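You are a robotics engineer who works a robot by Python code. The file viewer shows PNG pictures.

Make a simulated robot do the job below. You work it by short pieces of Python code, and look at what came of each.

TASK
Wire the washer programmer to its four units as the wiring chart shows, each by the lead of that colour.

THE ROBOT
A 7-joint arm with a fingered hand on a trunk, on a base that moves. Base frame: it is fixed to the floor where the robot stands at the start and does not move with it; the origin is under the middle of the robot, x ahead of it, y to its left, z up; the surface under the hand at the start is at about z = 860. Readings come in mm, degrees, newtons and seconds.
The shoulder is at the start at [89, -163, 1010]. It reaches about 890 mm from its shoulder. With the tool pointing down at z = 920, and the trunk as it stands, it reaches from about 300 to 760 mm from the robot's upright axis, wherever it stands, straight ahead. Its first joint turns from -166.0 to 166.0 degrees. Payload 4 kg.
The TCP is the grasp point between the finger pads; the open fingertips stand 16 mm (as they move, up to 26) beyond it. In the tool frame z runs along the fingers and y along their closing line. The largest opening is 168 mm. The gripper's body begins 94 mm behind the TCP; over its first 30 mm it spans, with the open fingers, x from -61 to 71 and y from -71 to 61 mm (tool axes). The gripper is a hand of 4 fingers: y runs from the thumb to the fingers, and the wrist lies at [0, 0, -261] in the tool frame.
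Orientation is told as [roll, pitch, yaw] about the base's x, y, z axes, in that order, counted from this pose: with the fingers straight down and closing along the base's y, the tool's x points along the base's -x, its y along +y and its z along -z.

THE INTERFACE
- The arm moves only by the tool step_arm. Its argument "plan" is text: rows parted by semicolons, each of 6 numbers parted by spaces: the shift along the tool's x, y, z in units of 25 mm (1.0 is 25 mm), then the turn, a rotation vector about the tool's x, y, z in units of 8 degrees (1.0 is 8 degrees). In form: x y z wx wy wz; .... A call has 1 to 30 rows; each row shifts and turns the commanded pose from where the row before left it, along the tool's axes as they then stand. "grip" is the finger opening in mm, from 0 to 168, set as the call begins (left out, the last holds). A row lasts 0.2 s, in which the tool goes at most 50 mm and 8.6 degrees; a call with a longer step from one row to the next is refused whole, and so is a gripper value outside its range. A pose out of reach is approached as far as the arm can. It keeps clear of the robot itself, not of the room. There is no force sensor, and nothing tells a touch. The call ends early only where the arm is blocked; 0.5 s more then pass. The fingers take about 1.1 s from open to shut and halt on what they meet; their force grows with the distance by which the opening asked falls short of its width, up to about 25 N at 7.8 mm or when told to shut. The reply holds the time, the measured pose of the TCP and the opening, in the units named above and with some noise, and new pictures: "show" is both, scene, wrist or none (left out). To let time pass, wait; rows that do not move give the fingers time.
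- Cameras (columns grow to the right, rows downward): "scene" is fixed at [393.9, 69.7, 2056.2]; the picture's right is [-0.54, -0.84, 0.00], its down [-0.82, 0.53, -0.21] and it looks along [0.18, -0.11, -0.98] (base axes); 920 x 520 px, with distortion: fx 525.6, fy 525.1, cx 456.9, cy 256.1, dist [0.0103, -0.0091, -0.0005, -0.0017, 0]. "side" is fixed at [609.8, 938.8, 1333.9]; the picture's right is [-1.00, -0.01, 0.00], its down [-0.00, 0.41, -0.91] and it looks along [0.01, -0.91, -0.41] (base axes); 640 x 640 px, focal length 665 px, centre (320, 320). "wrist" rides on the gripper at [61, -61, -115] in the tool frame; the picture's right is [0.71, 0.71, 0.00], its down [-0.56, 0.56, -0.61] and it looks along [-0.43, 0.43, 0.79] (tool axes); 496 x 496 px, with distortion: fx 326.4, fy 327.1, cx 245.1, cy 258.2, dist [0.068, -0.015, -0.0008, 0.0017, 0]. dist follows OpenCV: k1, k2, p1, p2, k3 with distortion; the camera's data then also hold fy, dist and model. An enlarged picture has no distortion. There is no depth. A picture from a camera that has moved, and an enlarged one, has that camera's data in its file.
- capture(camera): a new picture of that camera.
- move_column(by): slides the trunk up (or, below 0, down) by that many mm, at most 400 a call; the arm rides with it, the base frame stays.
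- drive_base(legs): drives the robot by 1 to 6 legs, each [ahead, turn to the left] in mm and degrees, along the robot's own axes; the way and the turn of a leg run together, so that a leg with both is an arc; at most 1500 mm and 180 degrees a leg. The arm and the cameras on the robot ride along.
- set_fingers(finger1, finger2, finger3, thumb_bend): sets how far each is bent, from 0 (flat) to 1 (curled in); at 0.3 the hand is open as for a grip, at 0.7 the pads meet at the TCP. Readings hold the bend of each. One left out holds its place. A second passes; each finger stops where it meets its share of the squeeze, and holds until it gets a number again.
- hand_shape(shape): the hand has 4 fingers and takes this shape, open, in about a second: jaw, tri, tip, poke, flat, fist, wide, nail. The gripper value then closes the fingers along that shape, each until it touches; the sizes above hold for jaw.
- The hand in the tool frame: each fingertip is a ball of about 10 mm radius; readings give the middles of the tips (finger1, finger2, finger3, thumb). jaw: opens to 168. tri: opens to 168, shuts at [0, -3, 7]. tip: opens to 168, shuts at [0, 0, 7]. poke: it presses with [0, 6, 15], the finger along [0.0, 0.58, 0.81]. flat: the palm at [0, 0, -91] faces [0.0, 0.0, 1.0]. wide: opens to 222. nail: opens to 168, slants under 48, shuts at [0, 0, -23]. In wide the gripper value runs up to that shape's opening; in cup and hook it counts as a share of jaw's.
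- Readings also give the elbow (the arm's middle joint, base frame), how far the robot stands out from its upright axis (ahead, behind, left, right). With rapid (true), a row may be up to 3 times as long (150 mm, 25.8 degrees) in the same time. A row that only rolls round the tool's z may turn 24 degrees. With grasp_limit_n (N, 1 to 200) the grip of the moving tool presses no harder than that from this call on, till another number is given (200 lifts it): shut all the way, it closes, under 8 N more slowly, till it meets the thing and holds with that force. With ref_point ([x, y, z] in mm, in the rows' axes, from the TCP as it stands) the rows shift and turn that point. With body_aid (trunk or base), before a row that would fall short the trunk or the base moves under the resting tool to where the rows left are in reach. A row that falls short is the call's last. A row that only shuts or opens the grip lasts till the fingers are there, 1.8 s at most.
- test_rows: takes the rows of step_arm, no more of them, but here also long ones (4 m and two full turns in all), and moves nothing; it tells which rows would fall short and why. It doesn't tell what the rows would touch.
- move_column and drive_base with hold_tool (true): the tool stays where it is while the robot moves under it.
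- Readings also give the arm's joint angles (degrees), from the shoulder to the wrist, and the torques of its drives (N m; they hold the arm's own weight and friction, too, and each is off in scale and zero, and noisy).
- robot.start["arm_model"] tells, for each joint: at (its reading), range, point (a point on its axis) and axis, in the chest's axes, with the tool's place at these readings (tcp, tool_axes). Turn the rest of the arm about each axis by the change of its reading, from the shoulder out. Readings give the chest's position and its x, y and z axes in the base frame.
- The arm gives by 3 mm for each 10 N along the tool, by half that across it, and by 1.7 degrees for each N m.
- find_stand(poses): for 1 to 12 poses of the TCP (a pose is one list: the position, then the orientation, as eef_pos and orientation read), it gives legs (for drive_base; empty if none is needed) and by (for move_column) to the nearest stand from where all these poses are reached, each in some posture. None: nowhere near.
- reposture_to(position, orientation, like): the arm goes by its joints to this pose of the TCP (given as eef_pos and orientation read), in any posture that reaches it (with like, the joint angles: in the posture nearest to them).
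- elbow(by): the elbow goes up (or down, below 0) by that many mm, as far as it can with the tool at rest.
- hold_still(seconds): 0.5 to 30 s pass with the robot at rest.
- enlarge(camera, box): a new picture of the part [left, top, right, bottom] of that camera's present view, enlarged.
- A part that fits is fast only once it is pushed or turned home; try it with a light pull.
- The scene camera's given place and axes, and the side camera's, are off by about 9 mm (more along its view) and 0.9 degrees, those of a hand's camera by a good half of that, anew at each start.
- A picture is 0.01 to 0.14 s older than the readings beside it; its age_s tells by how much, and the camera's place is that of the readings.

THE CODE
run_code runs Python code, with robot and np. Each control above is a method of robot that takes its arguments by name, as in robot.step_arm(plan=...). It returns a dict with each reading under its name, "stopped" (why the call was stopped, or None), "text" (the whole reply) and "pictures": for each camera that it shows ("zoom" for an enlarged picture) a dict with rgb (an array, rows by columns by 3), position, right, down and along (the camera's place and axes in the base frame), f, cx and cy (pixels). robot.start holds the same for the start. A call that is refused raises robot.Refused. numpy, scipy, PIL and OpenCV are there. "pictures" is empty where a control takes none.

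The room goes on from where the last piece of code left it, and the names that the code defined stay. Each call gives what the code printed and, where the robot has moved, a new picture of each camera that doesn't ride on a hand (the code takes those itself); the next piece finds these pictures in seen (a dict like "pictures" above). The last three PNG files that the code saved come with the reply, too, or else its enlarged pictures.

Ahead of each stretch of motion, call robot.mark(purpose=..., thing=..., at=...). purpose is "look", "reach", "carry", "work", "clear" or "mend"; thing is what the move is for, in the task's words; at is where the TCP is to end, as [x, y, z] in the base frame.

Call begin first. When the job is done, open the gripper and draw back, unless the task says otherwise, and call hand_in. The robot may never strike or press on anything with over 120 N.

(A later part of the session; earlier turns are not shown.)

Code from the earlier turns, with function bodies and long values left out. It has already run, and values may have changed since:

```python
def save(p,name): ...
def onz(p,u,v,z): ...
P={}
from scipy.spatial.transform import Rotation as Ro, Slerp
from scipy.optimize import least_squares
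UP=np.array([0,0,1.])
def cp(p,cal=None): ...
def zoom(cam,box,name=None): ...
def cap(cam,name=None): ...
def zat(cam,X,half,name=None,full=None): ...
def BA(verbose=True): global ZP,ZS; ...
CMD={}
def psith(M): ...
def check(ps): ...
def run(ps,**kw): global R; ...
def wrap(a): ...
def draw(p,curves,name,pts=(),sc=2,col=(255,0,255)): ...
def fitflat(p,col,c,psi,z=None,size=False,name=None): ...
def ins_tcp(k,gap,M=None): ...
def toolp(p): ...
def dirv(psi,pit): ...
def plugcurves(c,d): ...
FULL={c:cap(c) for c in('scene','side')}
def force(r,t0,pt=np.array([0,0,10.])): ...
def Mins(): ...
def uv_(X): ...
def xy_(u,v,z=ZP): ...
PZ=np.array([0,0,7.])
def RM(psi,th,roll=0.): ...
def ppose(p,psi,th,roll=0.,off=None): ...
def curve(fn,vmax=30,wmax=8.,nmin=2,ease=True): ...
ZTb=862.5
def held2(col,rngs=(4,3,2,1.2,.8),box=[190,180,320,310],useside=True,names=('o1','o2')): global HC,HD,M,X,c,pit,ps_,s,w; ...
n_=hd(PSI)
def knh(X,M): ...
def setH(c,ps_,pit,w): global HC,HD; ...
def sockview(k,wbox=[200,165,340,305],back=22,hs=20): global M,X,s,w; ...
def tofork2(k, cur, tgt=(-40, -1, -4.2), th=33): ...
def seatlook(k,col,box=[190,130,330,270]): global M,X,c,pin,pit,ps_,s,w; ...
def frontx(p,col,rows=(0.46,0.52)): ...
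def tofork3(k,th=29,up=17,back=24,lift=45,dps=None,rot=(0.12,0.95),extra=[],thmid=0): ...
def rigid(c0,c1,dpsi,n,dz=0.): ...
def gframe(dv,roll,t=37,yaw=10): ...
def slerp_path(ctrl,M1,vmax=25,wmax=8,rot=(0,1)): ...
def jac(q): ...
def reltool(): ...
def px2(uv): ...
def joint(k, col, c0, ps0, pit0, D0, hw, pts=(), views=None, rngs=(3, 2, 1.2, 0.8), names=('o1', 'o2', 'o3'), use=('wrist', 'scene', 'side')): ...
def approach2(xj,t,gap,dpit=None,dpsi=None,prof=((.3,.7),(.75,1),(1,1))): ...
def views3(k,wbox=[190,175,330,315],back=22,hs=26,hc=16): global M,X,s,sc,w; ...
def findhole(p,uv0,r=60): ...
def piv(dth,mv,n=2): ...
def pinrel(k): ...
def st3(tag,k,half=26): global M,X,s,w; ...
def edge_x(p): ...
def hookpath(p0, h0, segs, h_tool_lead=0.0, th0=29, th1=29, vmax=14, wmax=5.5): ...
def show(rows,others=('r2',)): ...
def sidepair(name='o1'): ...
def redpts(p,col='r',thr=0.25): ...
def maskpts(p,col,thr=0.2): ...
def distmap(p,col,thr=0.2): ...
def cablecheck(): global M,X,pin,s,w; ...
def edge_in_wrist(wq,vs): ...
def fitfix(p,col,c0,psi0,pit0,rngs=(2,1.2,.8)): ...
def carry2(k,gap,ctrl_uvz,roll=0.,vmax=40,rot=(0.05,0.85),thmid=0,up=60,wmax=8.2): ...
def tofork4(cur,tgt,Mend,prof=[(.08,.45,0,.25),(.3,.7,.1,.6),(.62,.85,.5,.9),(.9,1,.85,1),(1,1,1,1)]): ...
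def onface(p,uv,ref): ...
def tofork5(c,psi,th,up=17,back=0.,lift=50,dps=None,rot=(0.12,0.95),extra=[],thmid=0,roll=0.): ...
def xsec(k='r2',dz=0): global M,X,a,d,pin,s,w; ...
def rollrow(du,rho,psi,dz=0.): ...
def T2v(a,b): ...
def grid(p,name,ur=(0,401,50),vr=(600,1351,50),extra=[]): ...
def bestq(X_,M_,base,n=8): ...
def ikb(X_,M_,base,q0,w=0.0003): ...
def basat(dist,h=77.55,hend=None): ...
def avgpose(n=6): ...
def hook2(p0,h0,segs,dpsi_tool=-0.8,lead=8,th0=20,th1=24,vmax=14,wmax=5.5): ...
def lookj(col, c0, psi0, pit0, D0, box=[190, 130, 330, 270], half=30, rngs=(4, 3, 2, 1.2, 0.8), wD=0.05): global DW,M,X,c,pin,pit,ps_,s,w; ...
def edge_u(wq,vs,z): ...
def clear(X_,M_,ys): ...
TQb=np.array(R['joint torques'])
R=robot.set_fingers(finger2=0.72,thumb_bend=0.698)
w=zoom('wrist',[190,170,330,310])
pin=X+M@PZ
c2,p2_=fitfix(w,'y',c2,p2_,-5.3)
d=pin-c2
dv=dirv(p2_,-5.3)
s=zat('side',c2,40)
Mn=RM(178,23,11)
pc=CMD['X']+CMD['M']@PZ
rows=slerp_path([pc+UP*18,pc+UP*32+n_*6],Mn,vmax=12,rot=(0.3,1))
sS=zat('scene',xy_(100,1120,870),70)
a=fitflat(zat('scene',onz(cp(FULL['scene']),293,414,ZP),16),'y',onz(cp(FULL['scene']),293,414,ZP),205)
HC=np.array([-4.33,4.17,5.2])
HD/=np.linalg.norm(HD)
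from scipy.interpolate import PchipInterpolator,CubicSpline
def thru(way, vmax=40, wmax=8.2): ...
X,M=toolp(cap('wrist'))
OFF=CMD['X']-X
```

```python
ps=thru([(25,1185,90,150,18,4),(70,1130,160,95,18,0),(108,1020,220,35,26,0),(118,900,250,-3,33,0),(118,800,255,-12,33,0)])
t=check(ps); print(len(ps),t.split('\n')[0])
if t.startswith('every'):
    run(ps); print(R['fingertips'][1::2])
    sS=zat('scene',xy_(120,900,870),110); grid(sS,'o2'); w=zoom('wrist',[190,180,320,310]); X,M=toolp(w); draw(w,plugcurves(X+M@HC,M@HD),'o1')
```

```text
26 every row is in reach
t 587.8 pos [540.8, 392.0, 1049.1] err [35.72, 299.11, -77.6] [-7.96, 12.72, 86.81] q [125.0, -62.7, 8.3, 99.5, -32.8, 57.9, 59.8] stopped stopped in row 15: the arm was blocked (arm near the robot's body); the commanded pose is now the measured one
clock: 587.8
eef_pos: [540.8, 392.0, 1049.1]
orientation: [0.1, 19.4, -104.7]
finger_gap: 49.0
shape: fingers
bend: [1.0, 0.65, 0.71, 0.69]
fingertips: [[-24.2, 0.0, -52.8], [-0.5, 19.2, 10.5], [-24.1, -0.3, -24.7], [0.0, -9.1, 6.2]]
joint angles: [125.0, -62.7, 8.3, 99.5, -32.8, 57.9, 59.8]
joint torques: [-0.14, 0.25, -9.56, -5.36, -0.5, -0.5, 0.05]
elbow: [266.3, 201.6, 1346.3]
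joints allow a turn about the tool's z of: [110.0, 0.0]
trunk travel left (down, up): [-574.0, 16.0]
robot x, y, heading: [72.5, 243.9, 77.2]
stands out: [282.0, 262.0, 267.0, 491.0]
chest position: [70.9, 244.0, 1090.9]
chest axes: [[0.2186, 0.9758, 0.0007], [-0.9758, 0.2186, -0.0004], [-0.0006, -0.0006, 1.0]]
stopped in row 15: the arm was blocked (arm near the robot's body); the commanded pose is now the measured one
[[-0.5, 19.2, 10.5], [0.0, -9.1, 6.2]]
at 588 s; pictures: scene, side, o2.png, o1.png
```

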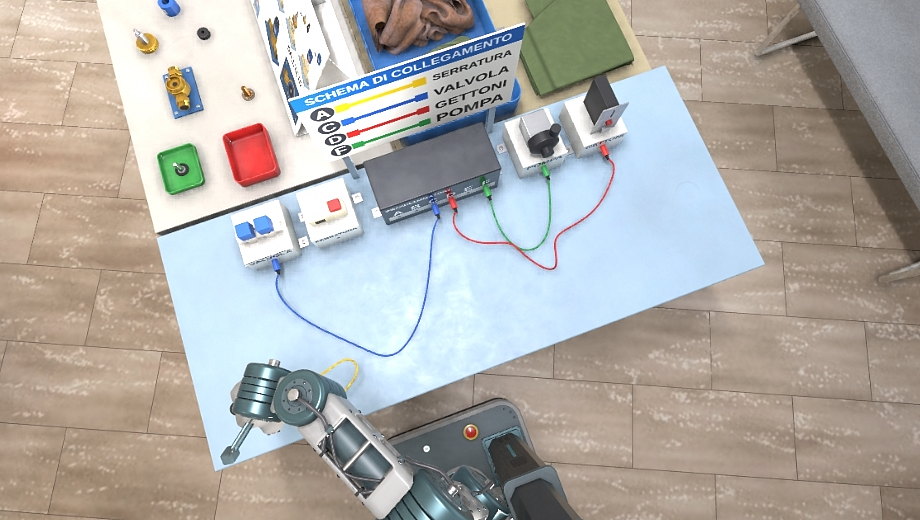

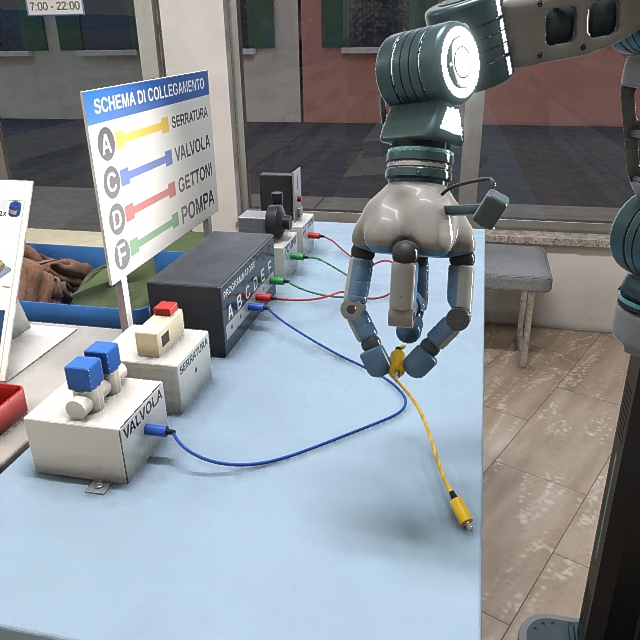

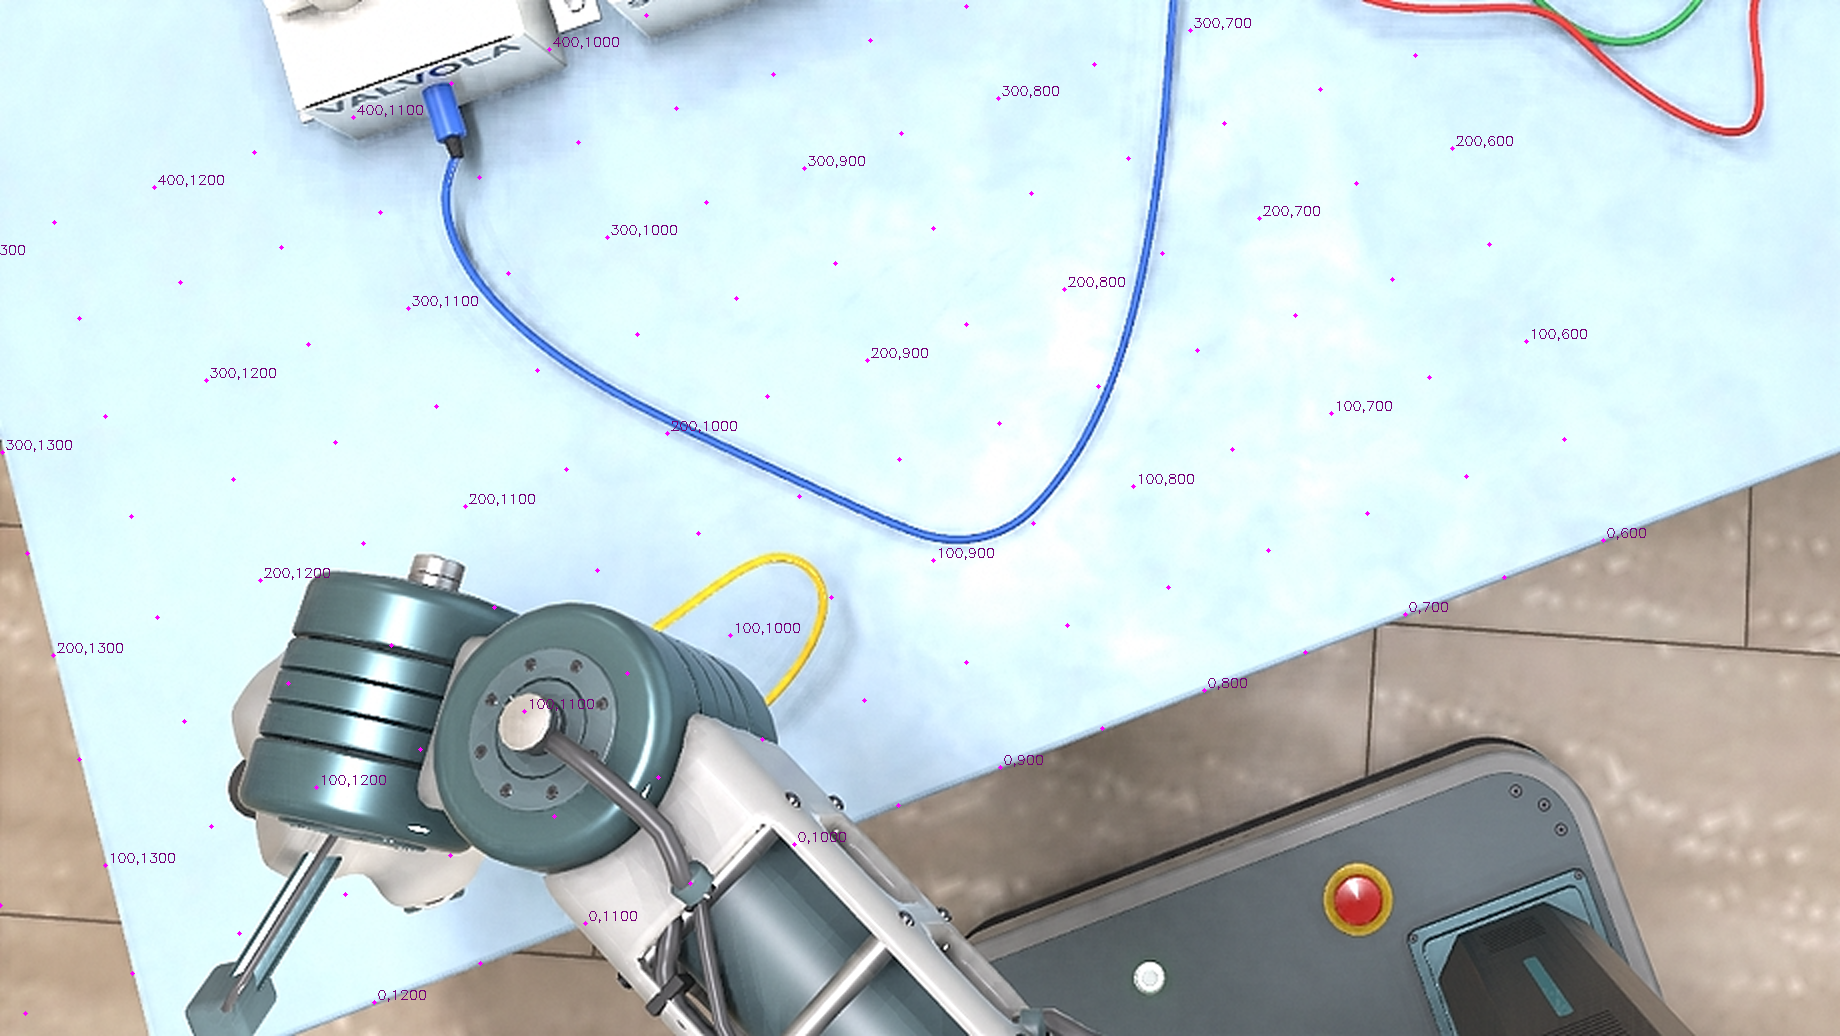

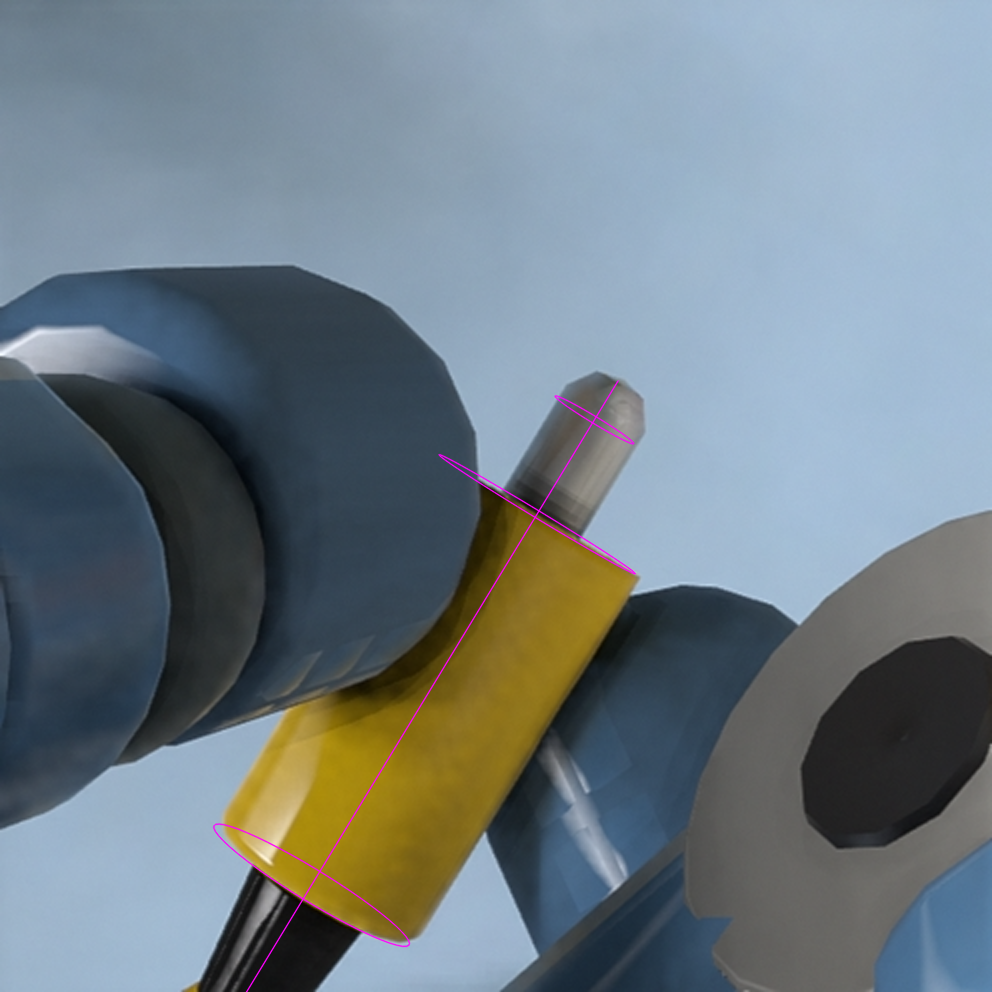

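```python
w=cap('wrist'); X,M=toolp(w); OFF=CMD['X']-X; print('pinch',uv_(X+M@PZ),(X+M@PZ)[2]-ZTb,psith(M),OFF)
c0=onz(cp(FULL['side']),461,512,ZP); s=zat('side',c0,40); a=fitflat(s,'y',c0,95,name='o1'); print(uv_(a[0]),a[1:])
save(w,'o2.png'); save(zoom('side',[330,300,560,560]),'o3.png')
```

```text
pinch [  85.35 1099.41] 181.08865020329495 (np.float64(75.35426404631744), np.float64(19.314542965139264)) [-2.18  0.72 -1.09]
[  20.71 1080.56] (np.float64(98.98688584752499), array([ 6.75, 25.6 ]), 65, 0.1525765093526085)
at 588 s; pictures: o1.png, o2.png, o3.png
```

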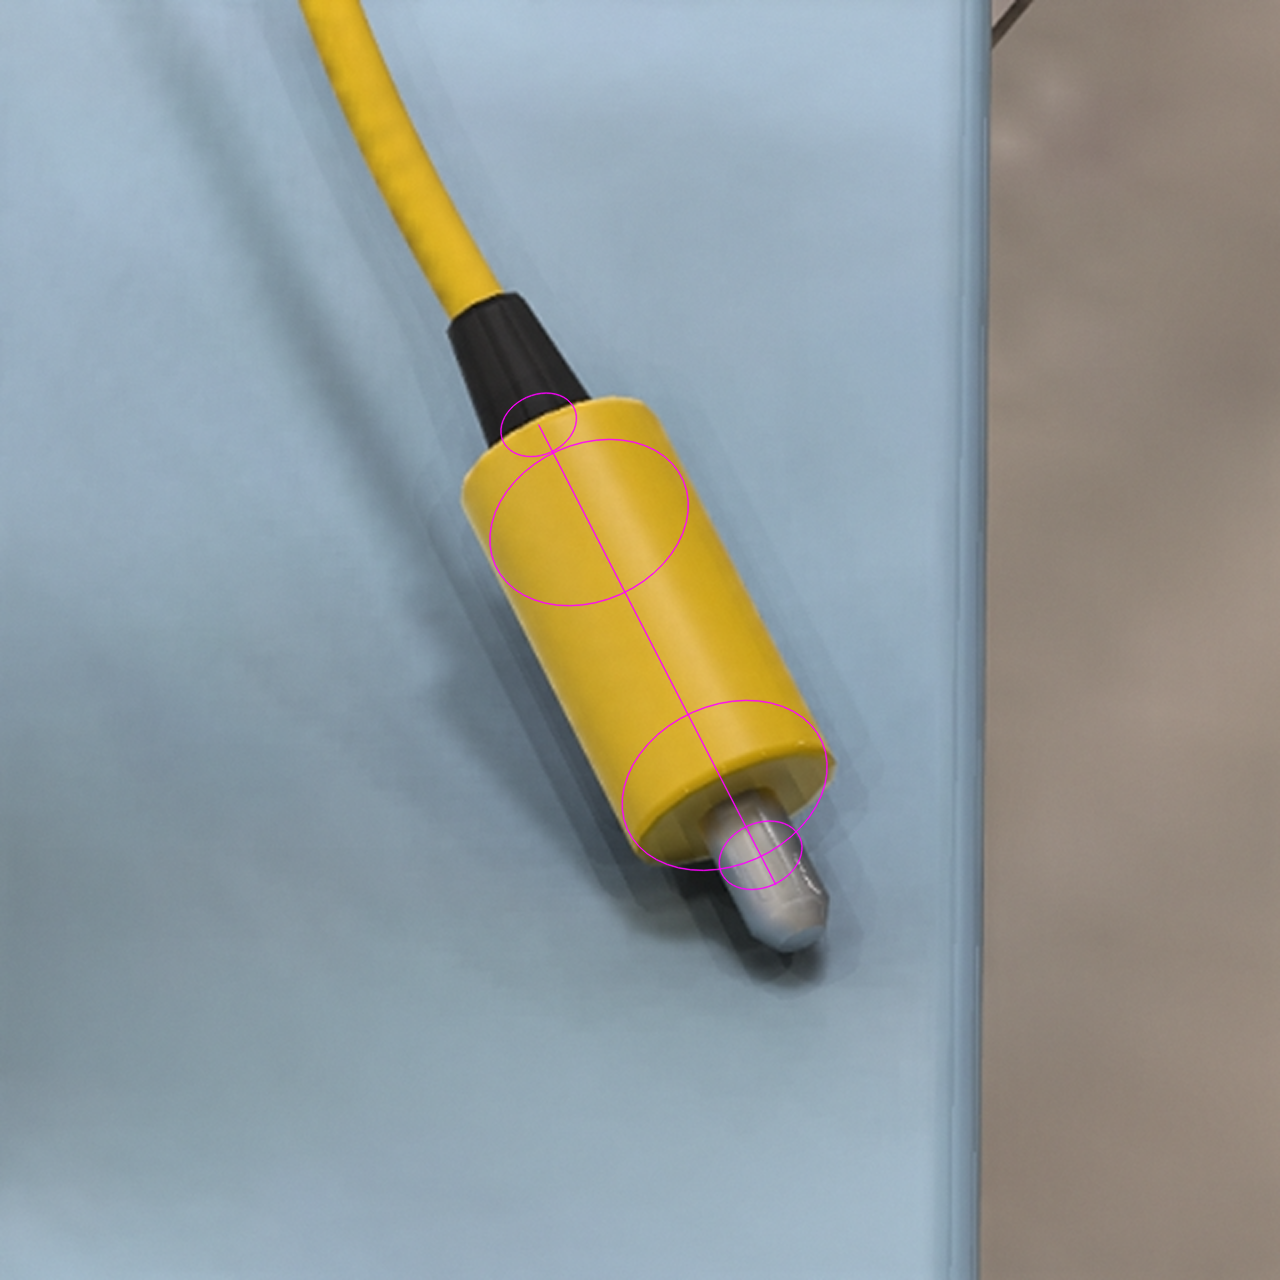

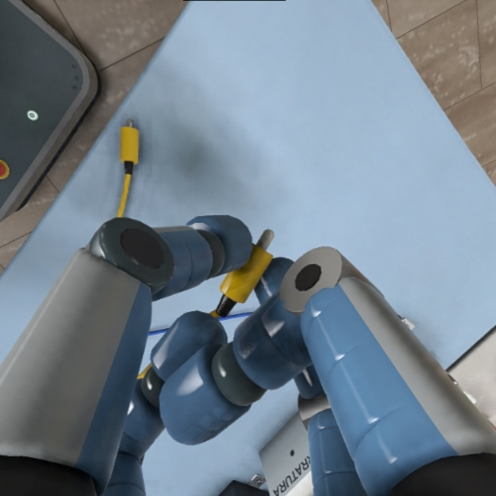

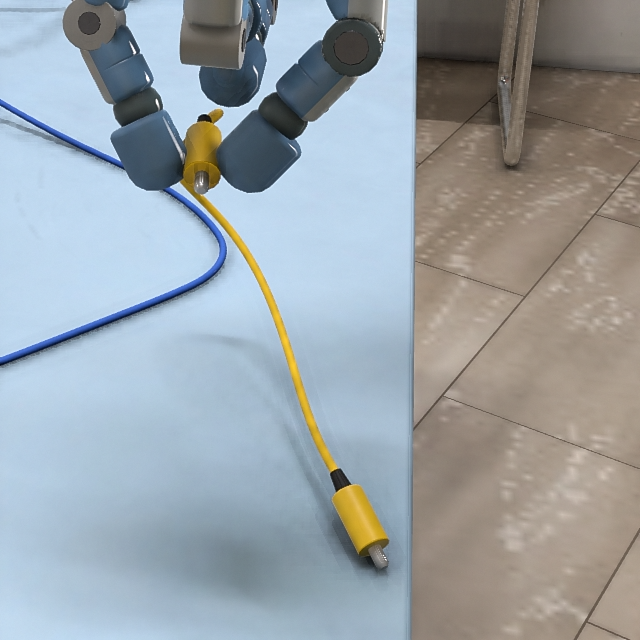

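```python
robot.mark(purpose='mend',thing='turn the base so the arm has room to carry the yellow plug',at=R['eef_pos'])
R=robot.drive_base(legs=[[0,-70]],hold_tool=True); print(R['text'])
w=cap('wrist'); X,M=toolp(w); OFF=CMD['X']-X; print('pinch',uv_(X+M@PZ),(X+M@PZ)[2]-ZTb,psith(M),psith(CMD['M']),OFF)
save(zoom('side',[330,300,560,560]),'o3.png')
```

```text
clock: 598.6
eef_pos: [537.8, 402.7, 1049.1]
orientation: [0.0, 19.3, -103.7]
finger_gap: 49.0
shape: fingers
bend: [1.0, 0.65, 0.71, 0.69]
fingertips: [[-24.2, 0.0, -52.8], [-0.5, 19.2, 10.5], [-24.1, -0.3, -24.7], [0.0, -9.1, 6.2]]
joint angles: [72.1, -92.7, 14.3, 91.3, -27.3, 58.0, 68.1]
joint torques: [-0.27, 0.09, -11.16, -5.16, -0.22, -0.66, 0.06]
elbow: [291.2, 154.7, 1335.6]
trunk travel left (down, up): [-574.0, 16.0]
robot x, y, heading: [73.8, 244.2, 8.8]
stands out: [543.0, 261.0, 267.0, 267.0]
chest position: [72.0, 245.8, 1089.7]
chest axes: [[0.9889, 0.1485, 0.0], [-0.1485, 0.9889, -0.0001], [0.0, 0.0001, 1.0]]
pinch [  79.33 1108.34] 181.11030670493278 (np.float64(76.31463180779436), np.float64(19.314868977956355)) (np.float64(75.26678385680542), np.float64(19.40005166504549)) [ 1.71 -9.28 -1.12]
at 599 s; pictures: scene, side, o3.png
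```

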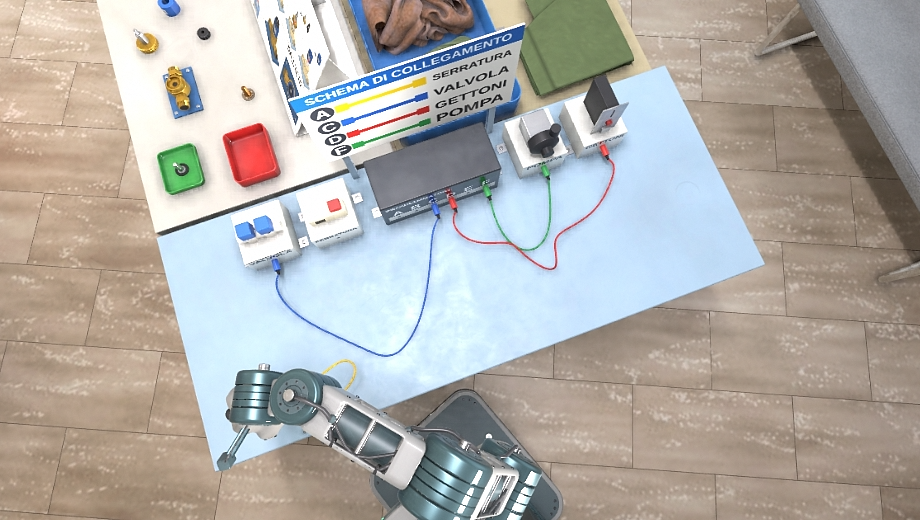

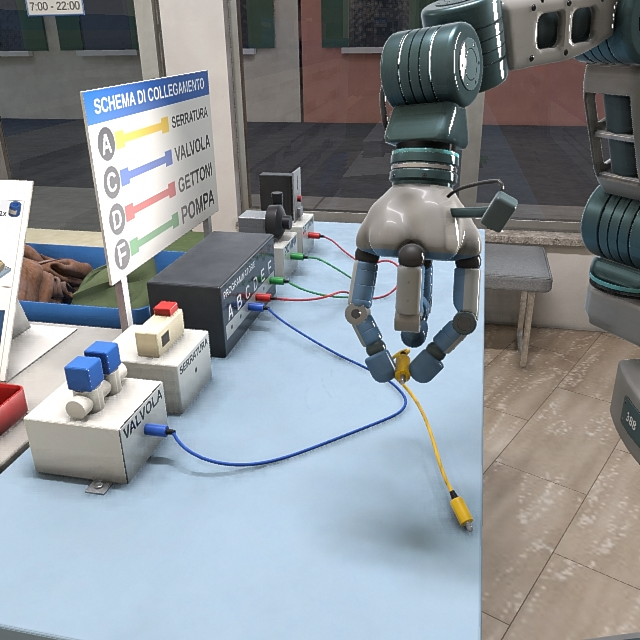

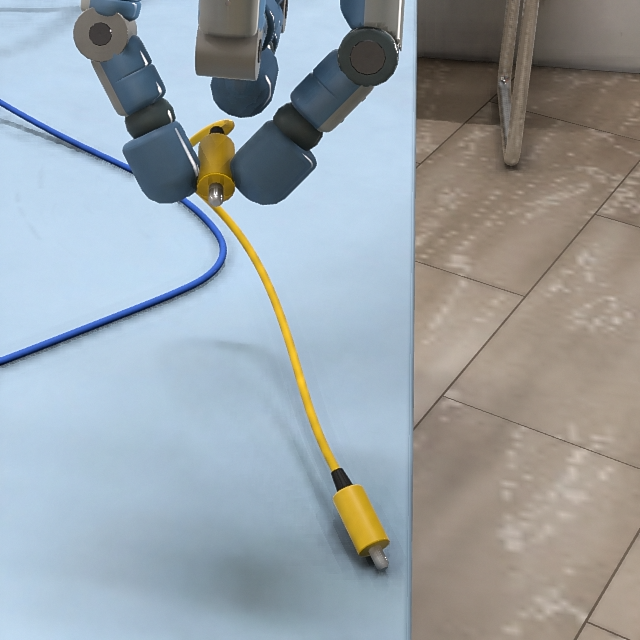

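```python
CMD['X'],CMD['M']=X.copy(),M.copy(); OFF=np.zeros(3)
robot.mark(purpose='carry',thing='yellow lead plug to programmer socket A',at=(P['A']-n_*40).round().tolist())
full=thru([(108,1060,192,78,22,0),(118,980,200,78,25,0),(112,880,200,76,26,0),(105,700,200,72,26,0)],vmax=30); print(check(full).split('\n')[0])
ps=thru([(108,1060,192,78,22,0),(118,980,200,78,25,0),(112,880,200,76,26,0)],vmax=28)
t=check(ps); print(len(ps),t.split('\n')[0])
if t.startswith('every'):
    run(ps); print(R['fingertips'][1::2])
    save(zoom('side',[300,220,560,520]),'o3.png'); w=cap('wrist'); save(w,'o1.png')
```

```text
every row is in reach
10 every row is in reach
t 601.1 pos [519.1, 174.0, 1067.2] err [-2.47, 3.46, -1.59] [0.19, -0.05, 0.2] q [93.8, -69.9, 13.6, 92.9, -61.4, 59.9, 55.9] stopped None
[[-0.5, 19.2, 10.5], [0.0, -9.1, 6.2]]
at 601 s; pictures: scene, side, o3.png, o1.png
```

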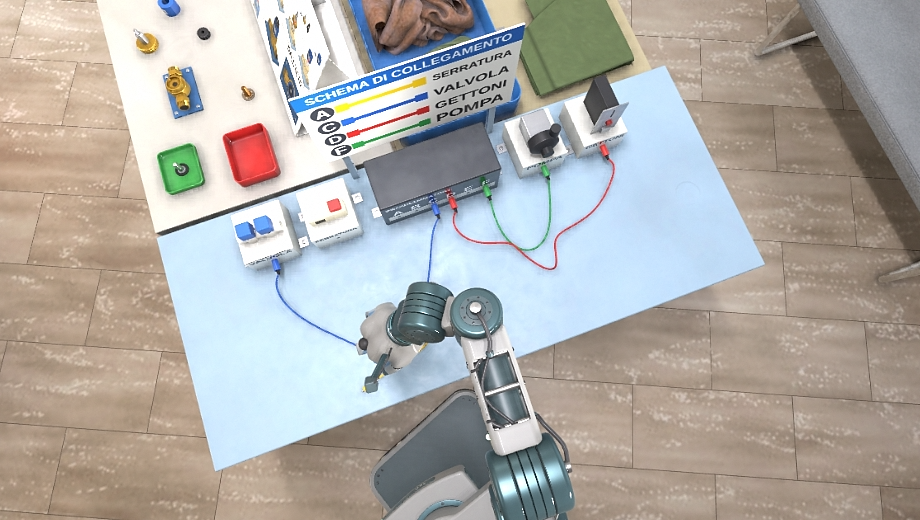

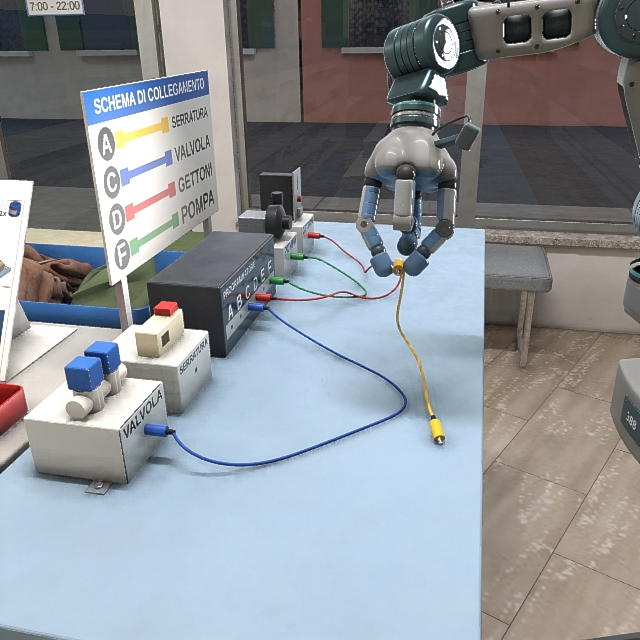

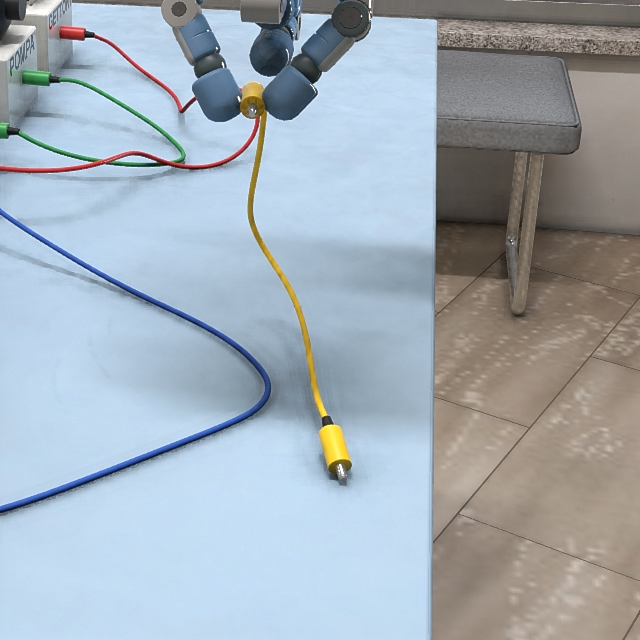

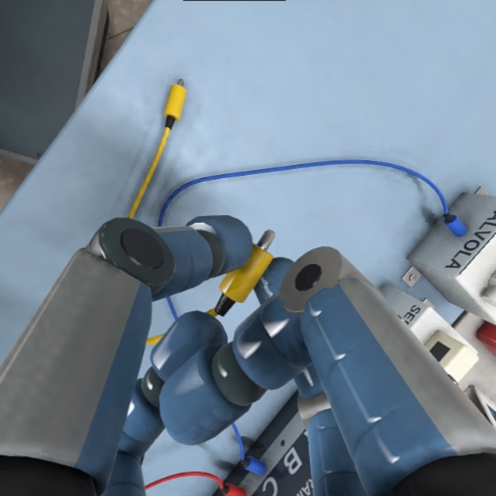

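```python
w=cap('wrist'); X,M=toolp(w); OFF=CMD['X']-X
c0=onz(cp(w),176,101,ZP); print('y2',uv_(c0),'pinch',uv_(X+M@PZ))
Mi=Mins(); Xe=ins_tcp('A',22,Mi); pe=Xe+Mi@PZ; g=least_squares(lambda a:Ro.from_matrix(RM(*a).T@Mi).as_rotvec(),[*psith(Mi),0]).x; print(g,uv_(pe),pe[2]-ZTb)
ue_,ve_=uv_(pe); ze=pe[2]-ZTb
way=[(110,740,200,75,26,0),(115,630,195,70,26,0),(160,592,175,52,27,0),(235,650,130,15,29,0),(ue_-45,ve_-15,ze+35,g[0],g[1],g[2]),(ue_,ve_,ze,*g)]
ps=thru(way,vmax=32); t=check(ps); print(len(ps),t.split('\n')[0])
for X_,M_ in ps[8:]: kn=knh(X_-OFF,M_); print(uv_(X_-OFF+M_@PZ).round(),round((X_-OFF+M_@PZ)[2]-ZTb),'kn',uv_(kn).round(),round(kn[2]-ZTb))
```

```text
y2 [ 55.75 943.76] pinch [111.91 881.96]
[-19.03  30.98  -0.12] [347.85 760.35] 41.02674449778692
23 would fall short: row 6, 7, 8, 9 (row 6: joint 5 at its end (1 is at the shoulder); short by 4.0 mm and 0.0 degrees; another posture of the arm reaches the last pose; with body_aid the robot looks for a place from which the rows are in reach)
[119. 620.] 193 kn [104. 529.] 200
[139. 600.] 184 kn [112. 512.] 191
[159. 592.] 175 kn [120. 508.] 182
[176. 596.] 166 kn [126. 519.] 172
[193. 607.] 157 kn [132. 537.] 162
[208. 622.] 148 kn [138. 561.] 152
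[224. 638.] 138 kn [146. 587.] 141
[239. 655.] 127 kn [155. 615.] 130
[252. 672.] 118 kn [163. 645.] 120
[263. 692.] 109 kn [171. 677.] 110
[275. 713.] 99 kn [182. 711.] 99
[291. 736.] 86 kn [198. 744.] 85
[312. 750.] 69 kn [219. 761.] 68
[336. 758.] 50 kn [243. 769.] 50
[348. 760.] 41 kn [255. 771.] 41
at 601 s; pictures: scene, side
```

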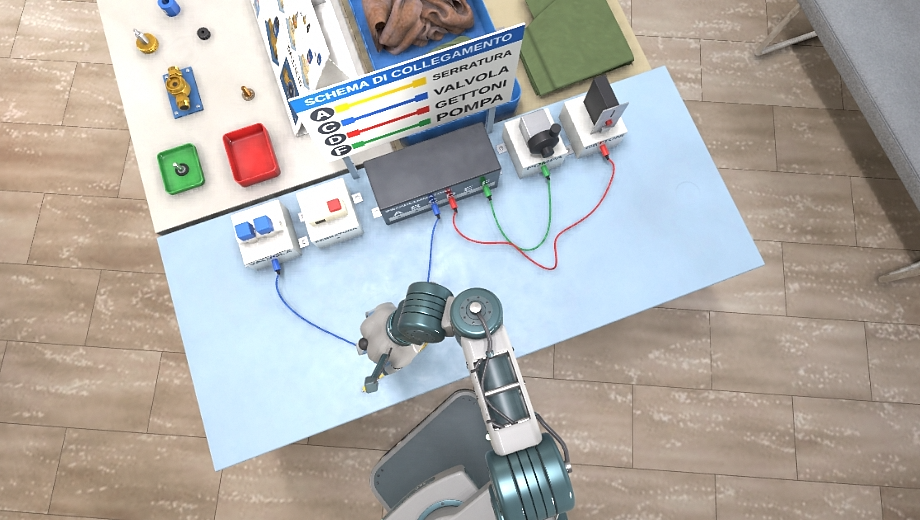

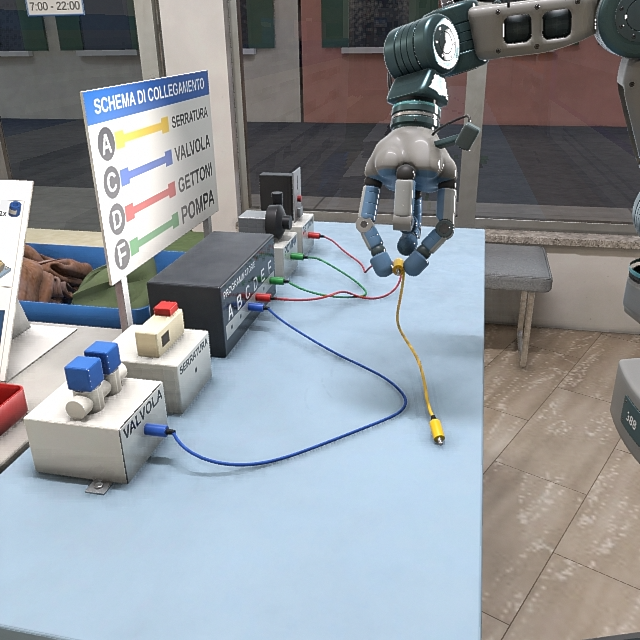

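```python
for th_,ro in [(20,-8),(17,-12),(14,-14)]:
    way=[(110,760,200,74,th_+2,ro*.8),(115,630,195,66,th_,ro),(160,592,175,48,th_+3,ro),(235,650,130,15,27,ro*.5),(ue_-45,ve_-15,ze+35,g[0],g[1],g[2]),(ue_,ve_,ze,*g)]
    ps=thru(way,vmax=32); t=check(ps); print(th_,ro,len(ps),t.split('\n')[0])
```

```text
20 -8 22 every row is in reach
17 -12 22 every row is in reach
14 -14 22 every row is in reach
at 601 s; pictures: scene, side
```

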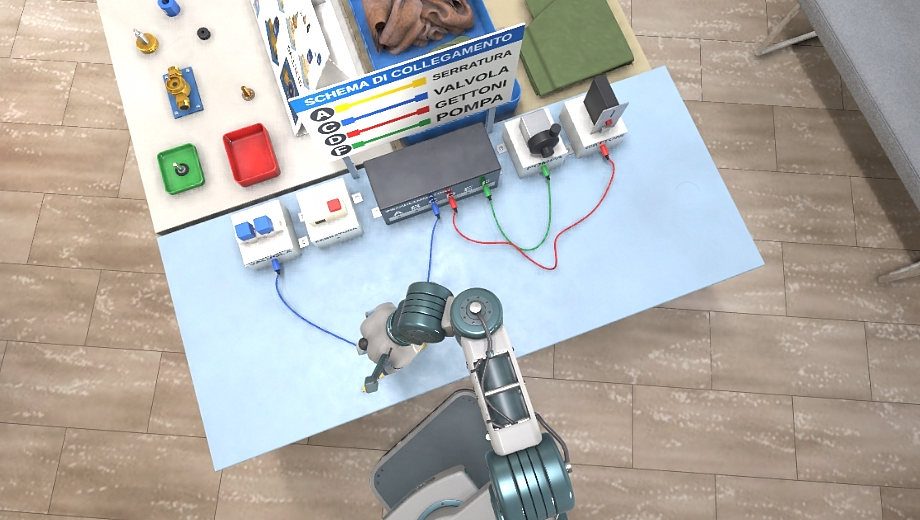

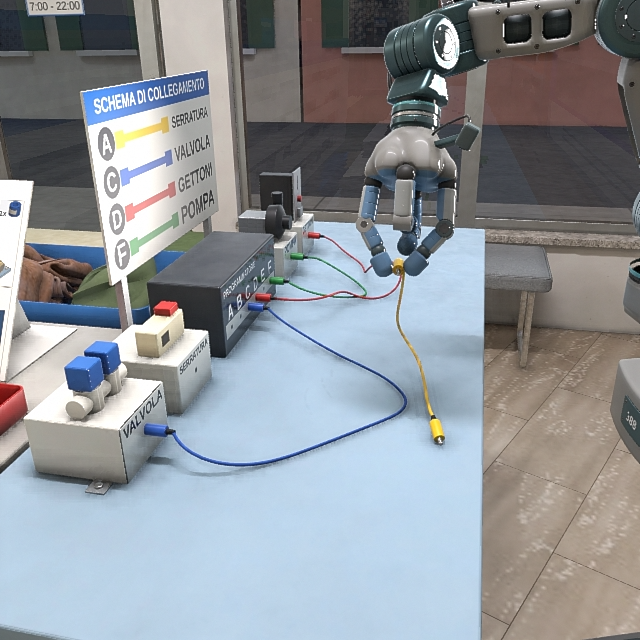

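```python
def simq(q,ps,base=None):
    base=R['robot x, y, heading'] if base is None else base; out=[]; q=np.array(q,float)
    for X_,M_ in ps:
        q,e=ikb(X_,M_,base,q,w=0.003); out.append(np.r_[q,e])
    return np.array(out)
qa=[72.1,-92.7,14.3,91.3,-27.3,58,68.1]
tst=[ppose(xy_(u,v,ZTb+z),p,t_,off=np.zeros(3)) for u,v,z,p,t_ in [(79,1108,181,76,19.3),(95,1085,187,77,21),(108,1060,192,78,22),(115,1020,197,78,24),(118,980,200,78,25),(116,930,200,77,26),(112,880,200,76,26)]]
print(simq(qa,tst)[[0,-1]].round(1))
th_,ro=18,-10
way=[(110,760,200,74,th_+2,ro*.8),(115,630,195,66,th_,ro),(160,592,175,48,th_+3,ro),(235,650,130,15,27,ro*.5),(ue_-45,ve_-15,ze+35,g[0],g[1],g[2]),(ue_,ve_,ze,*g)]
ps=thru(way,vmax=32); print(simq(R['joint angles'],ps)[::2].round())
```

```text
[[ 72.9 -93.2  14.   92.2 -26.6  57.4  67.7   0. ]
 [ 94.8 -70.4  13.3  93.6 -60.3  59.7  54.9   0. ]]
[[ 97. -71.  12.  94. -59.  60.  52.   0.]
 [104. -72.  10.  95. -52.  62.  40.   0.]
 [109. -68.  11.  93. -52.  63.  32.   0.]
 [111. -62.  15.  89. -54.  64.  29.   0.]
 [112. -56.  19.  85. -53.  64.  29.   0.]
 [110. -55.  22.  84. -43.  57.  35.   0.]
 [108. -60.  22.  90. -31.  48.  46.   0.]
 [105. -66.  21.  96. -19.  38.  61.   0.]
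 [101. -73.  21. 101.  -7.  29.  78.   0.]
 [ 94. -78.  24. 102.   6.  23.  96.   0.]
 [ 88. -75.  33.  95.   8.  21. 100.   0.]]
at 601 s; pictures: none, as the robot has not moved
```

```python
t=check(ps); print(t.split('\n')[0])
if t.startswith('every'):
    ok=run(ps); print(R['fingertips'][1::2])
    sS=zat('scene',xy_(200,750,870),100); grid(sS,'o3')
    if ok: sockview('A',wbox=[200,145,360,305],back=30,hs=28)
```

```text
every row is in reach
t 606.2 pos [722.4, 7.3, 909.2] err [-0.66, 2.2, -1.83] [0.07, -0.15, 0.23] q [83.8, -70.9, 34.7, 94.0, 8.0, 20.9, 99.7] stopped None
[[-0.5, 19.2, 10.5], [0.0, -9.1, 6.2]]
at 606 s; pictures: scene, side, o3.png, o1.png, o2.png
```

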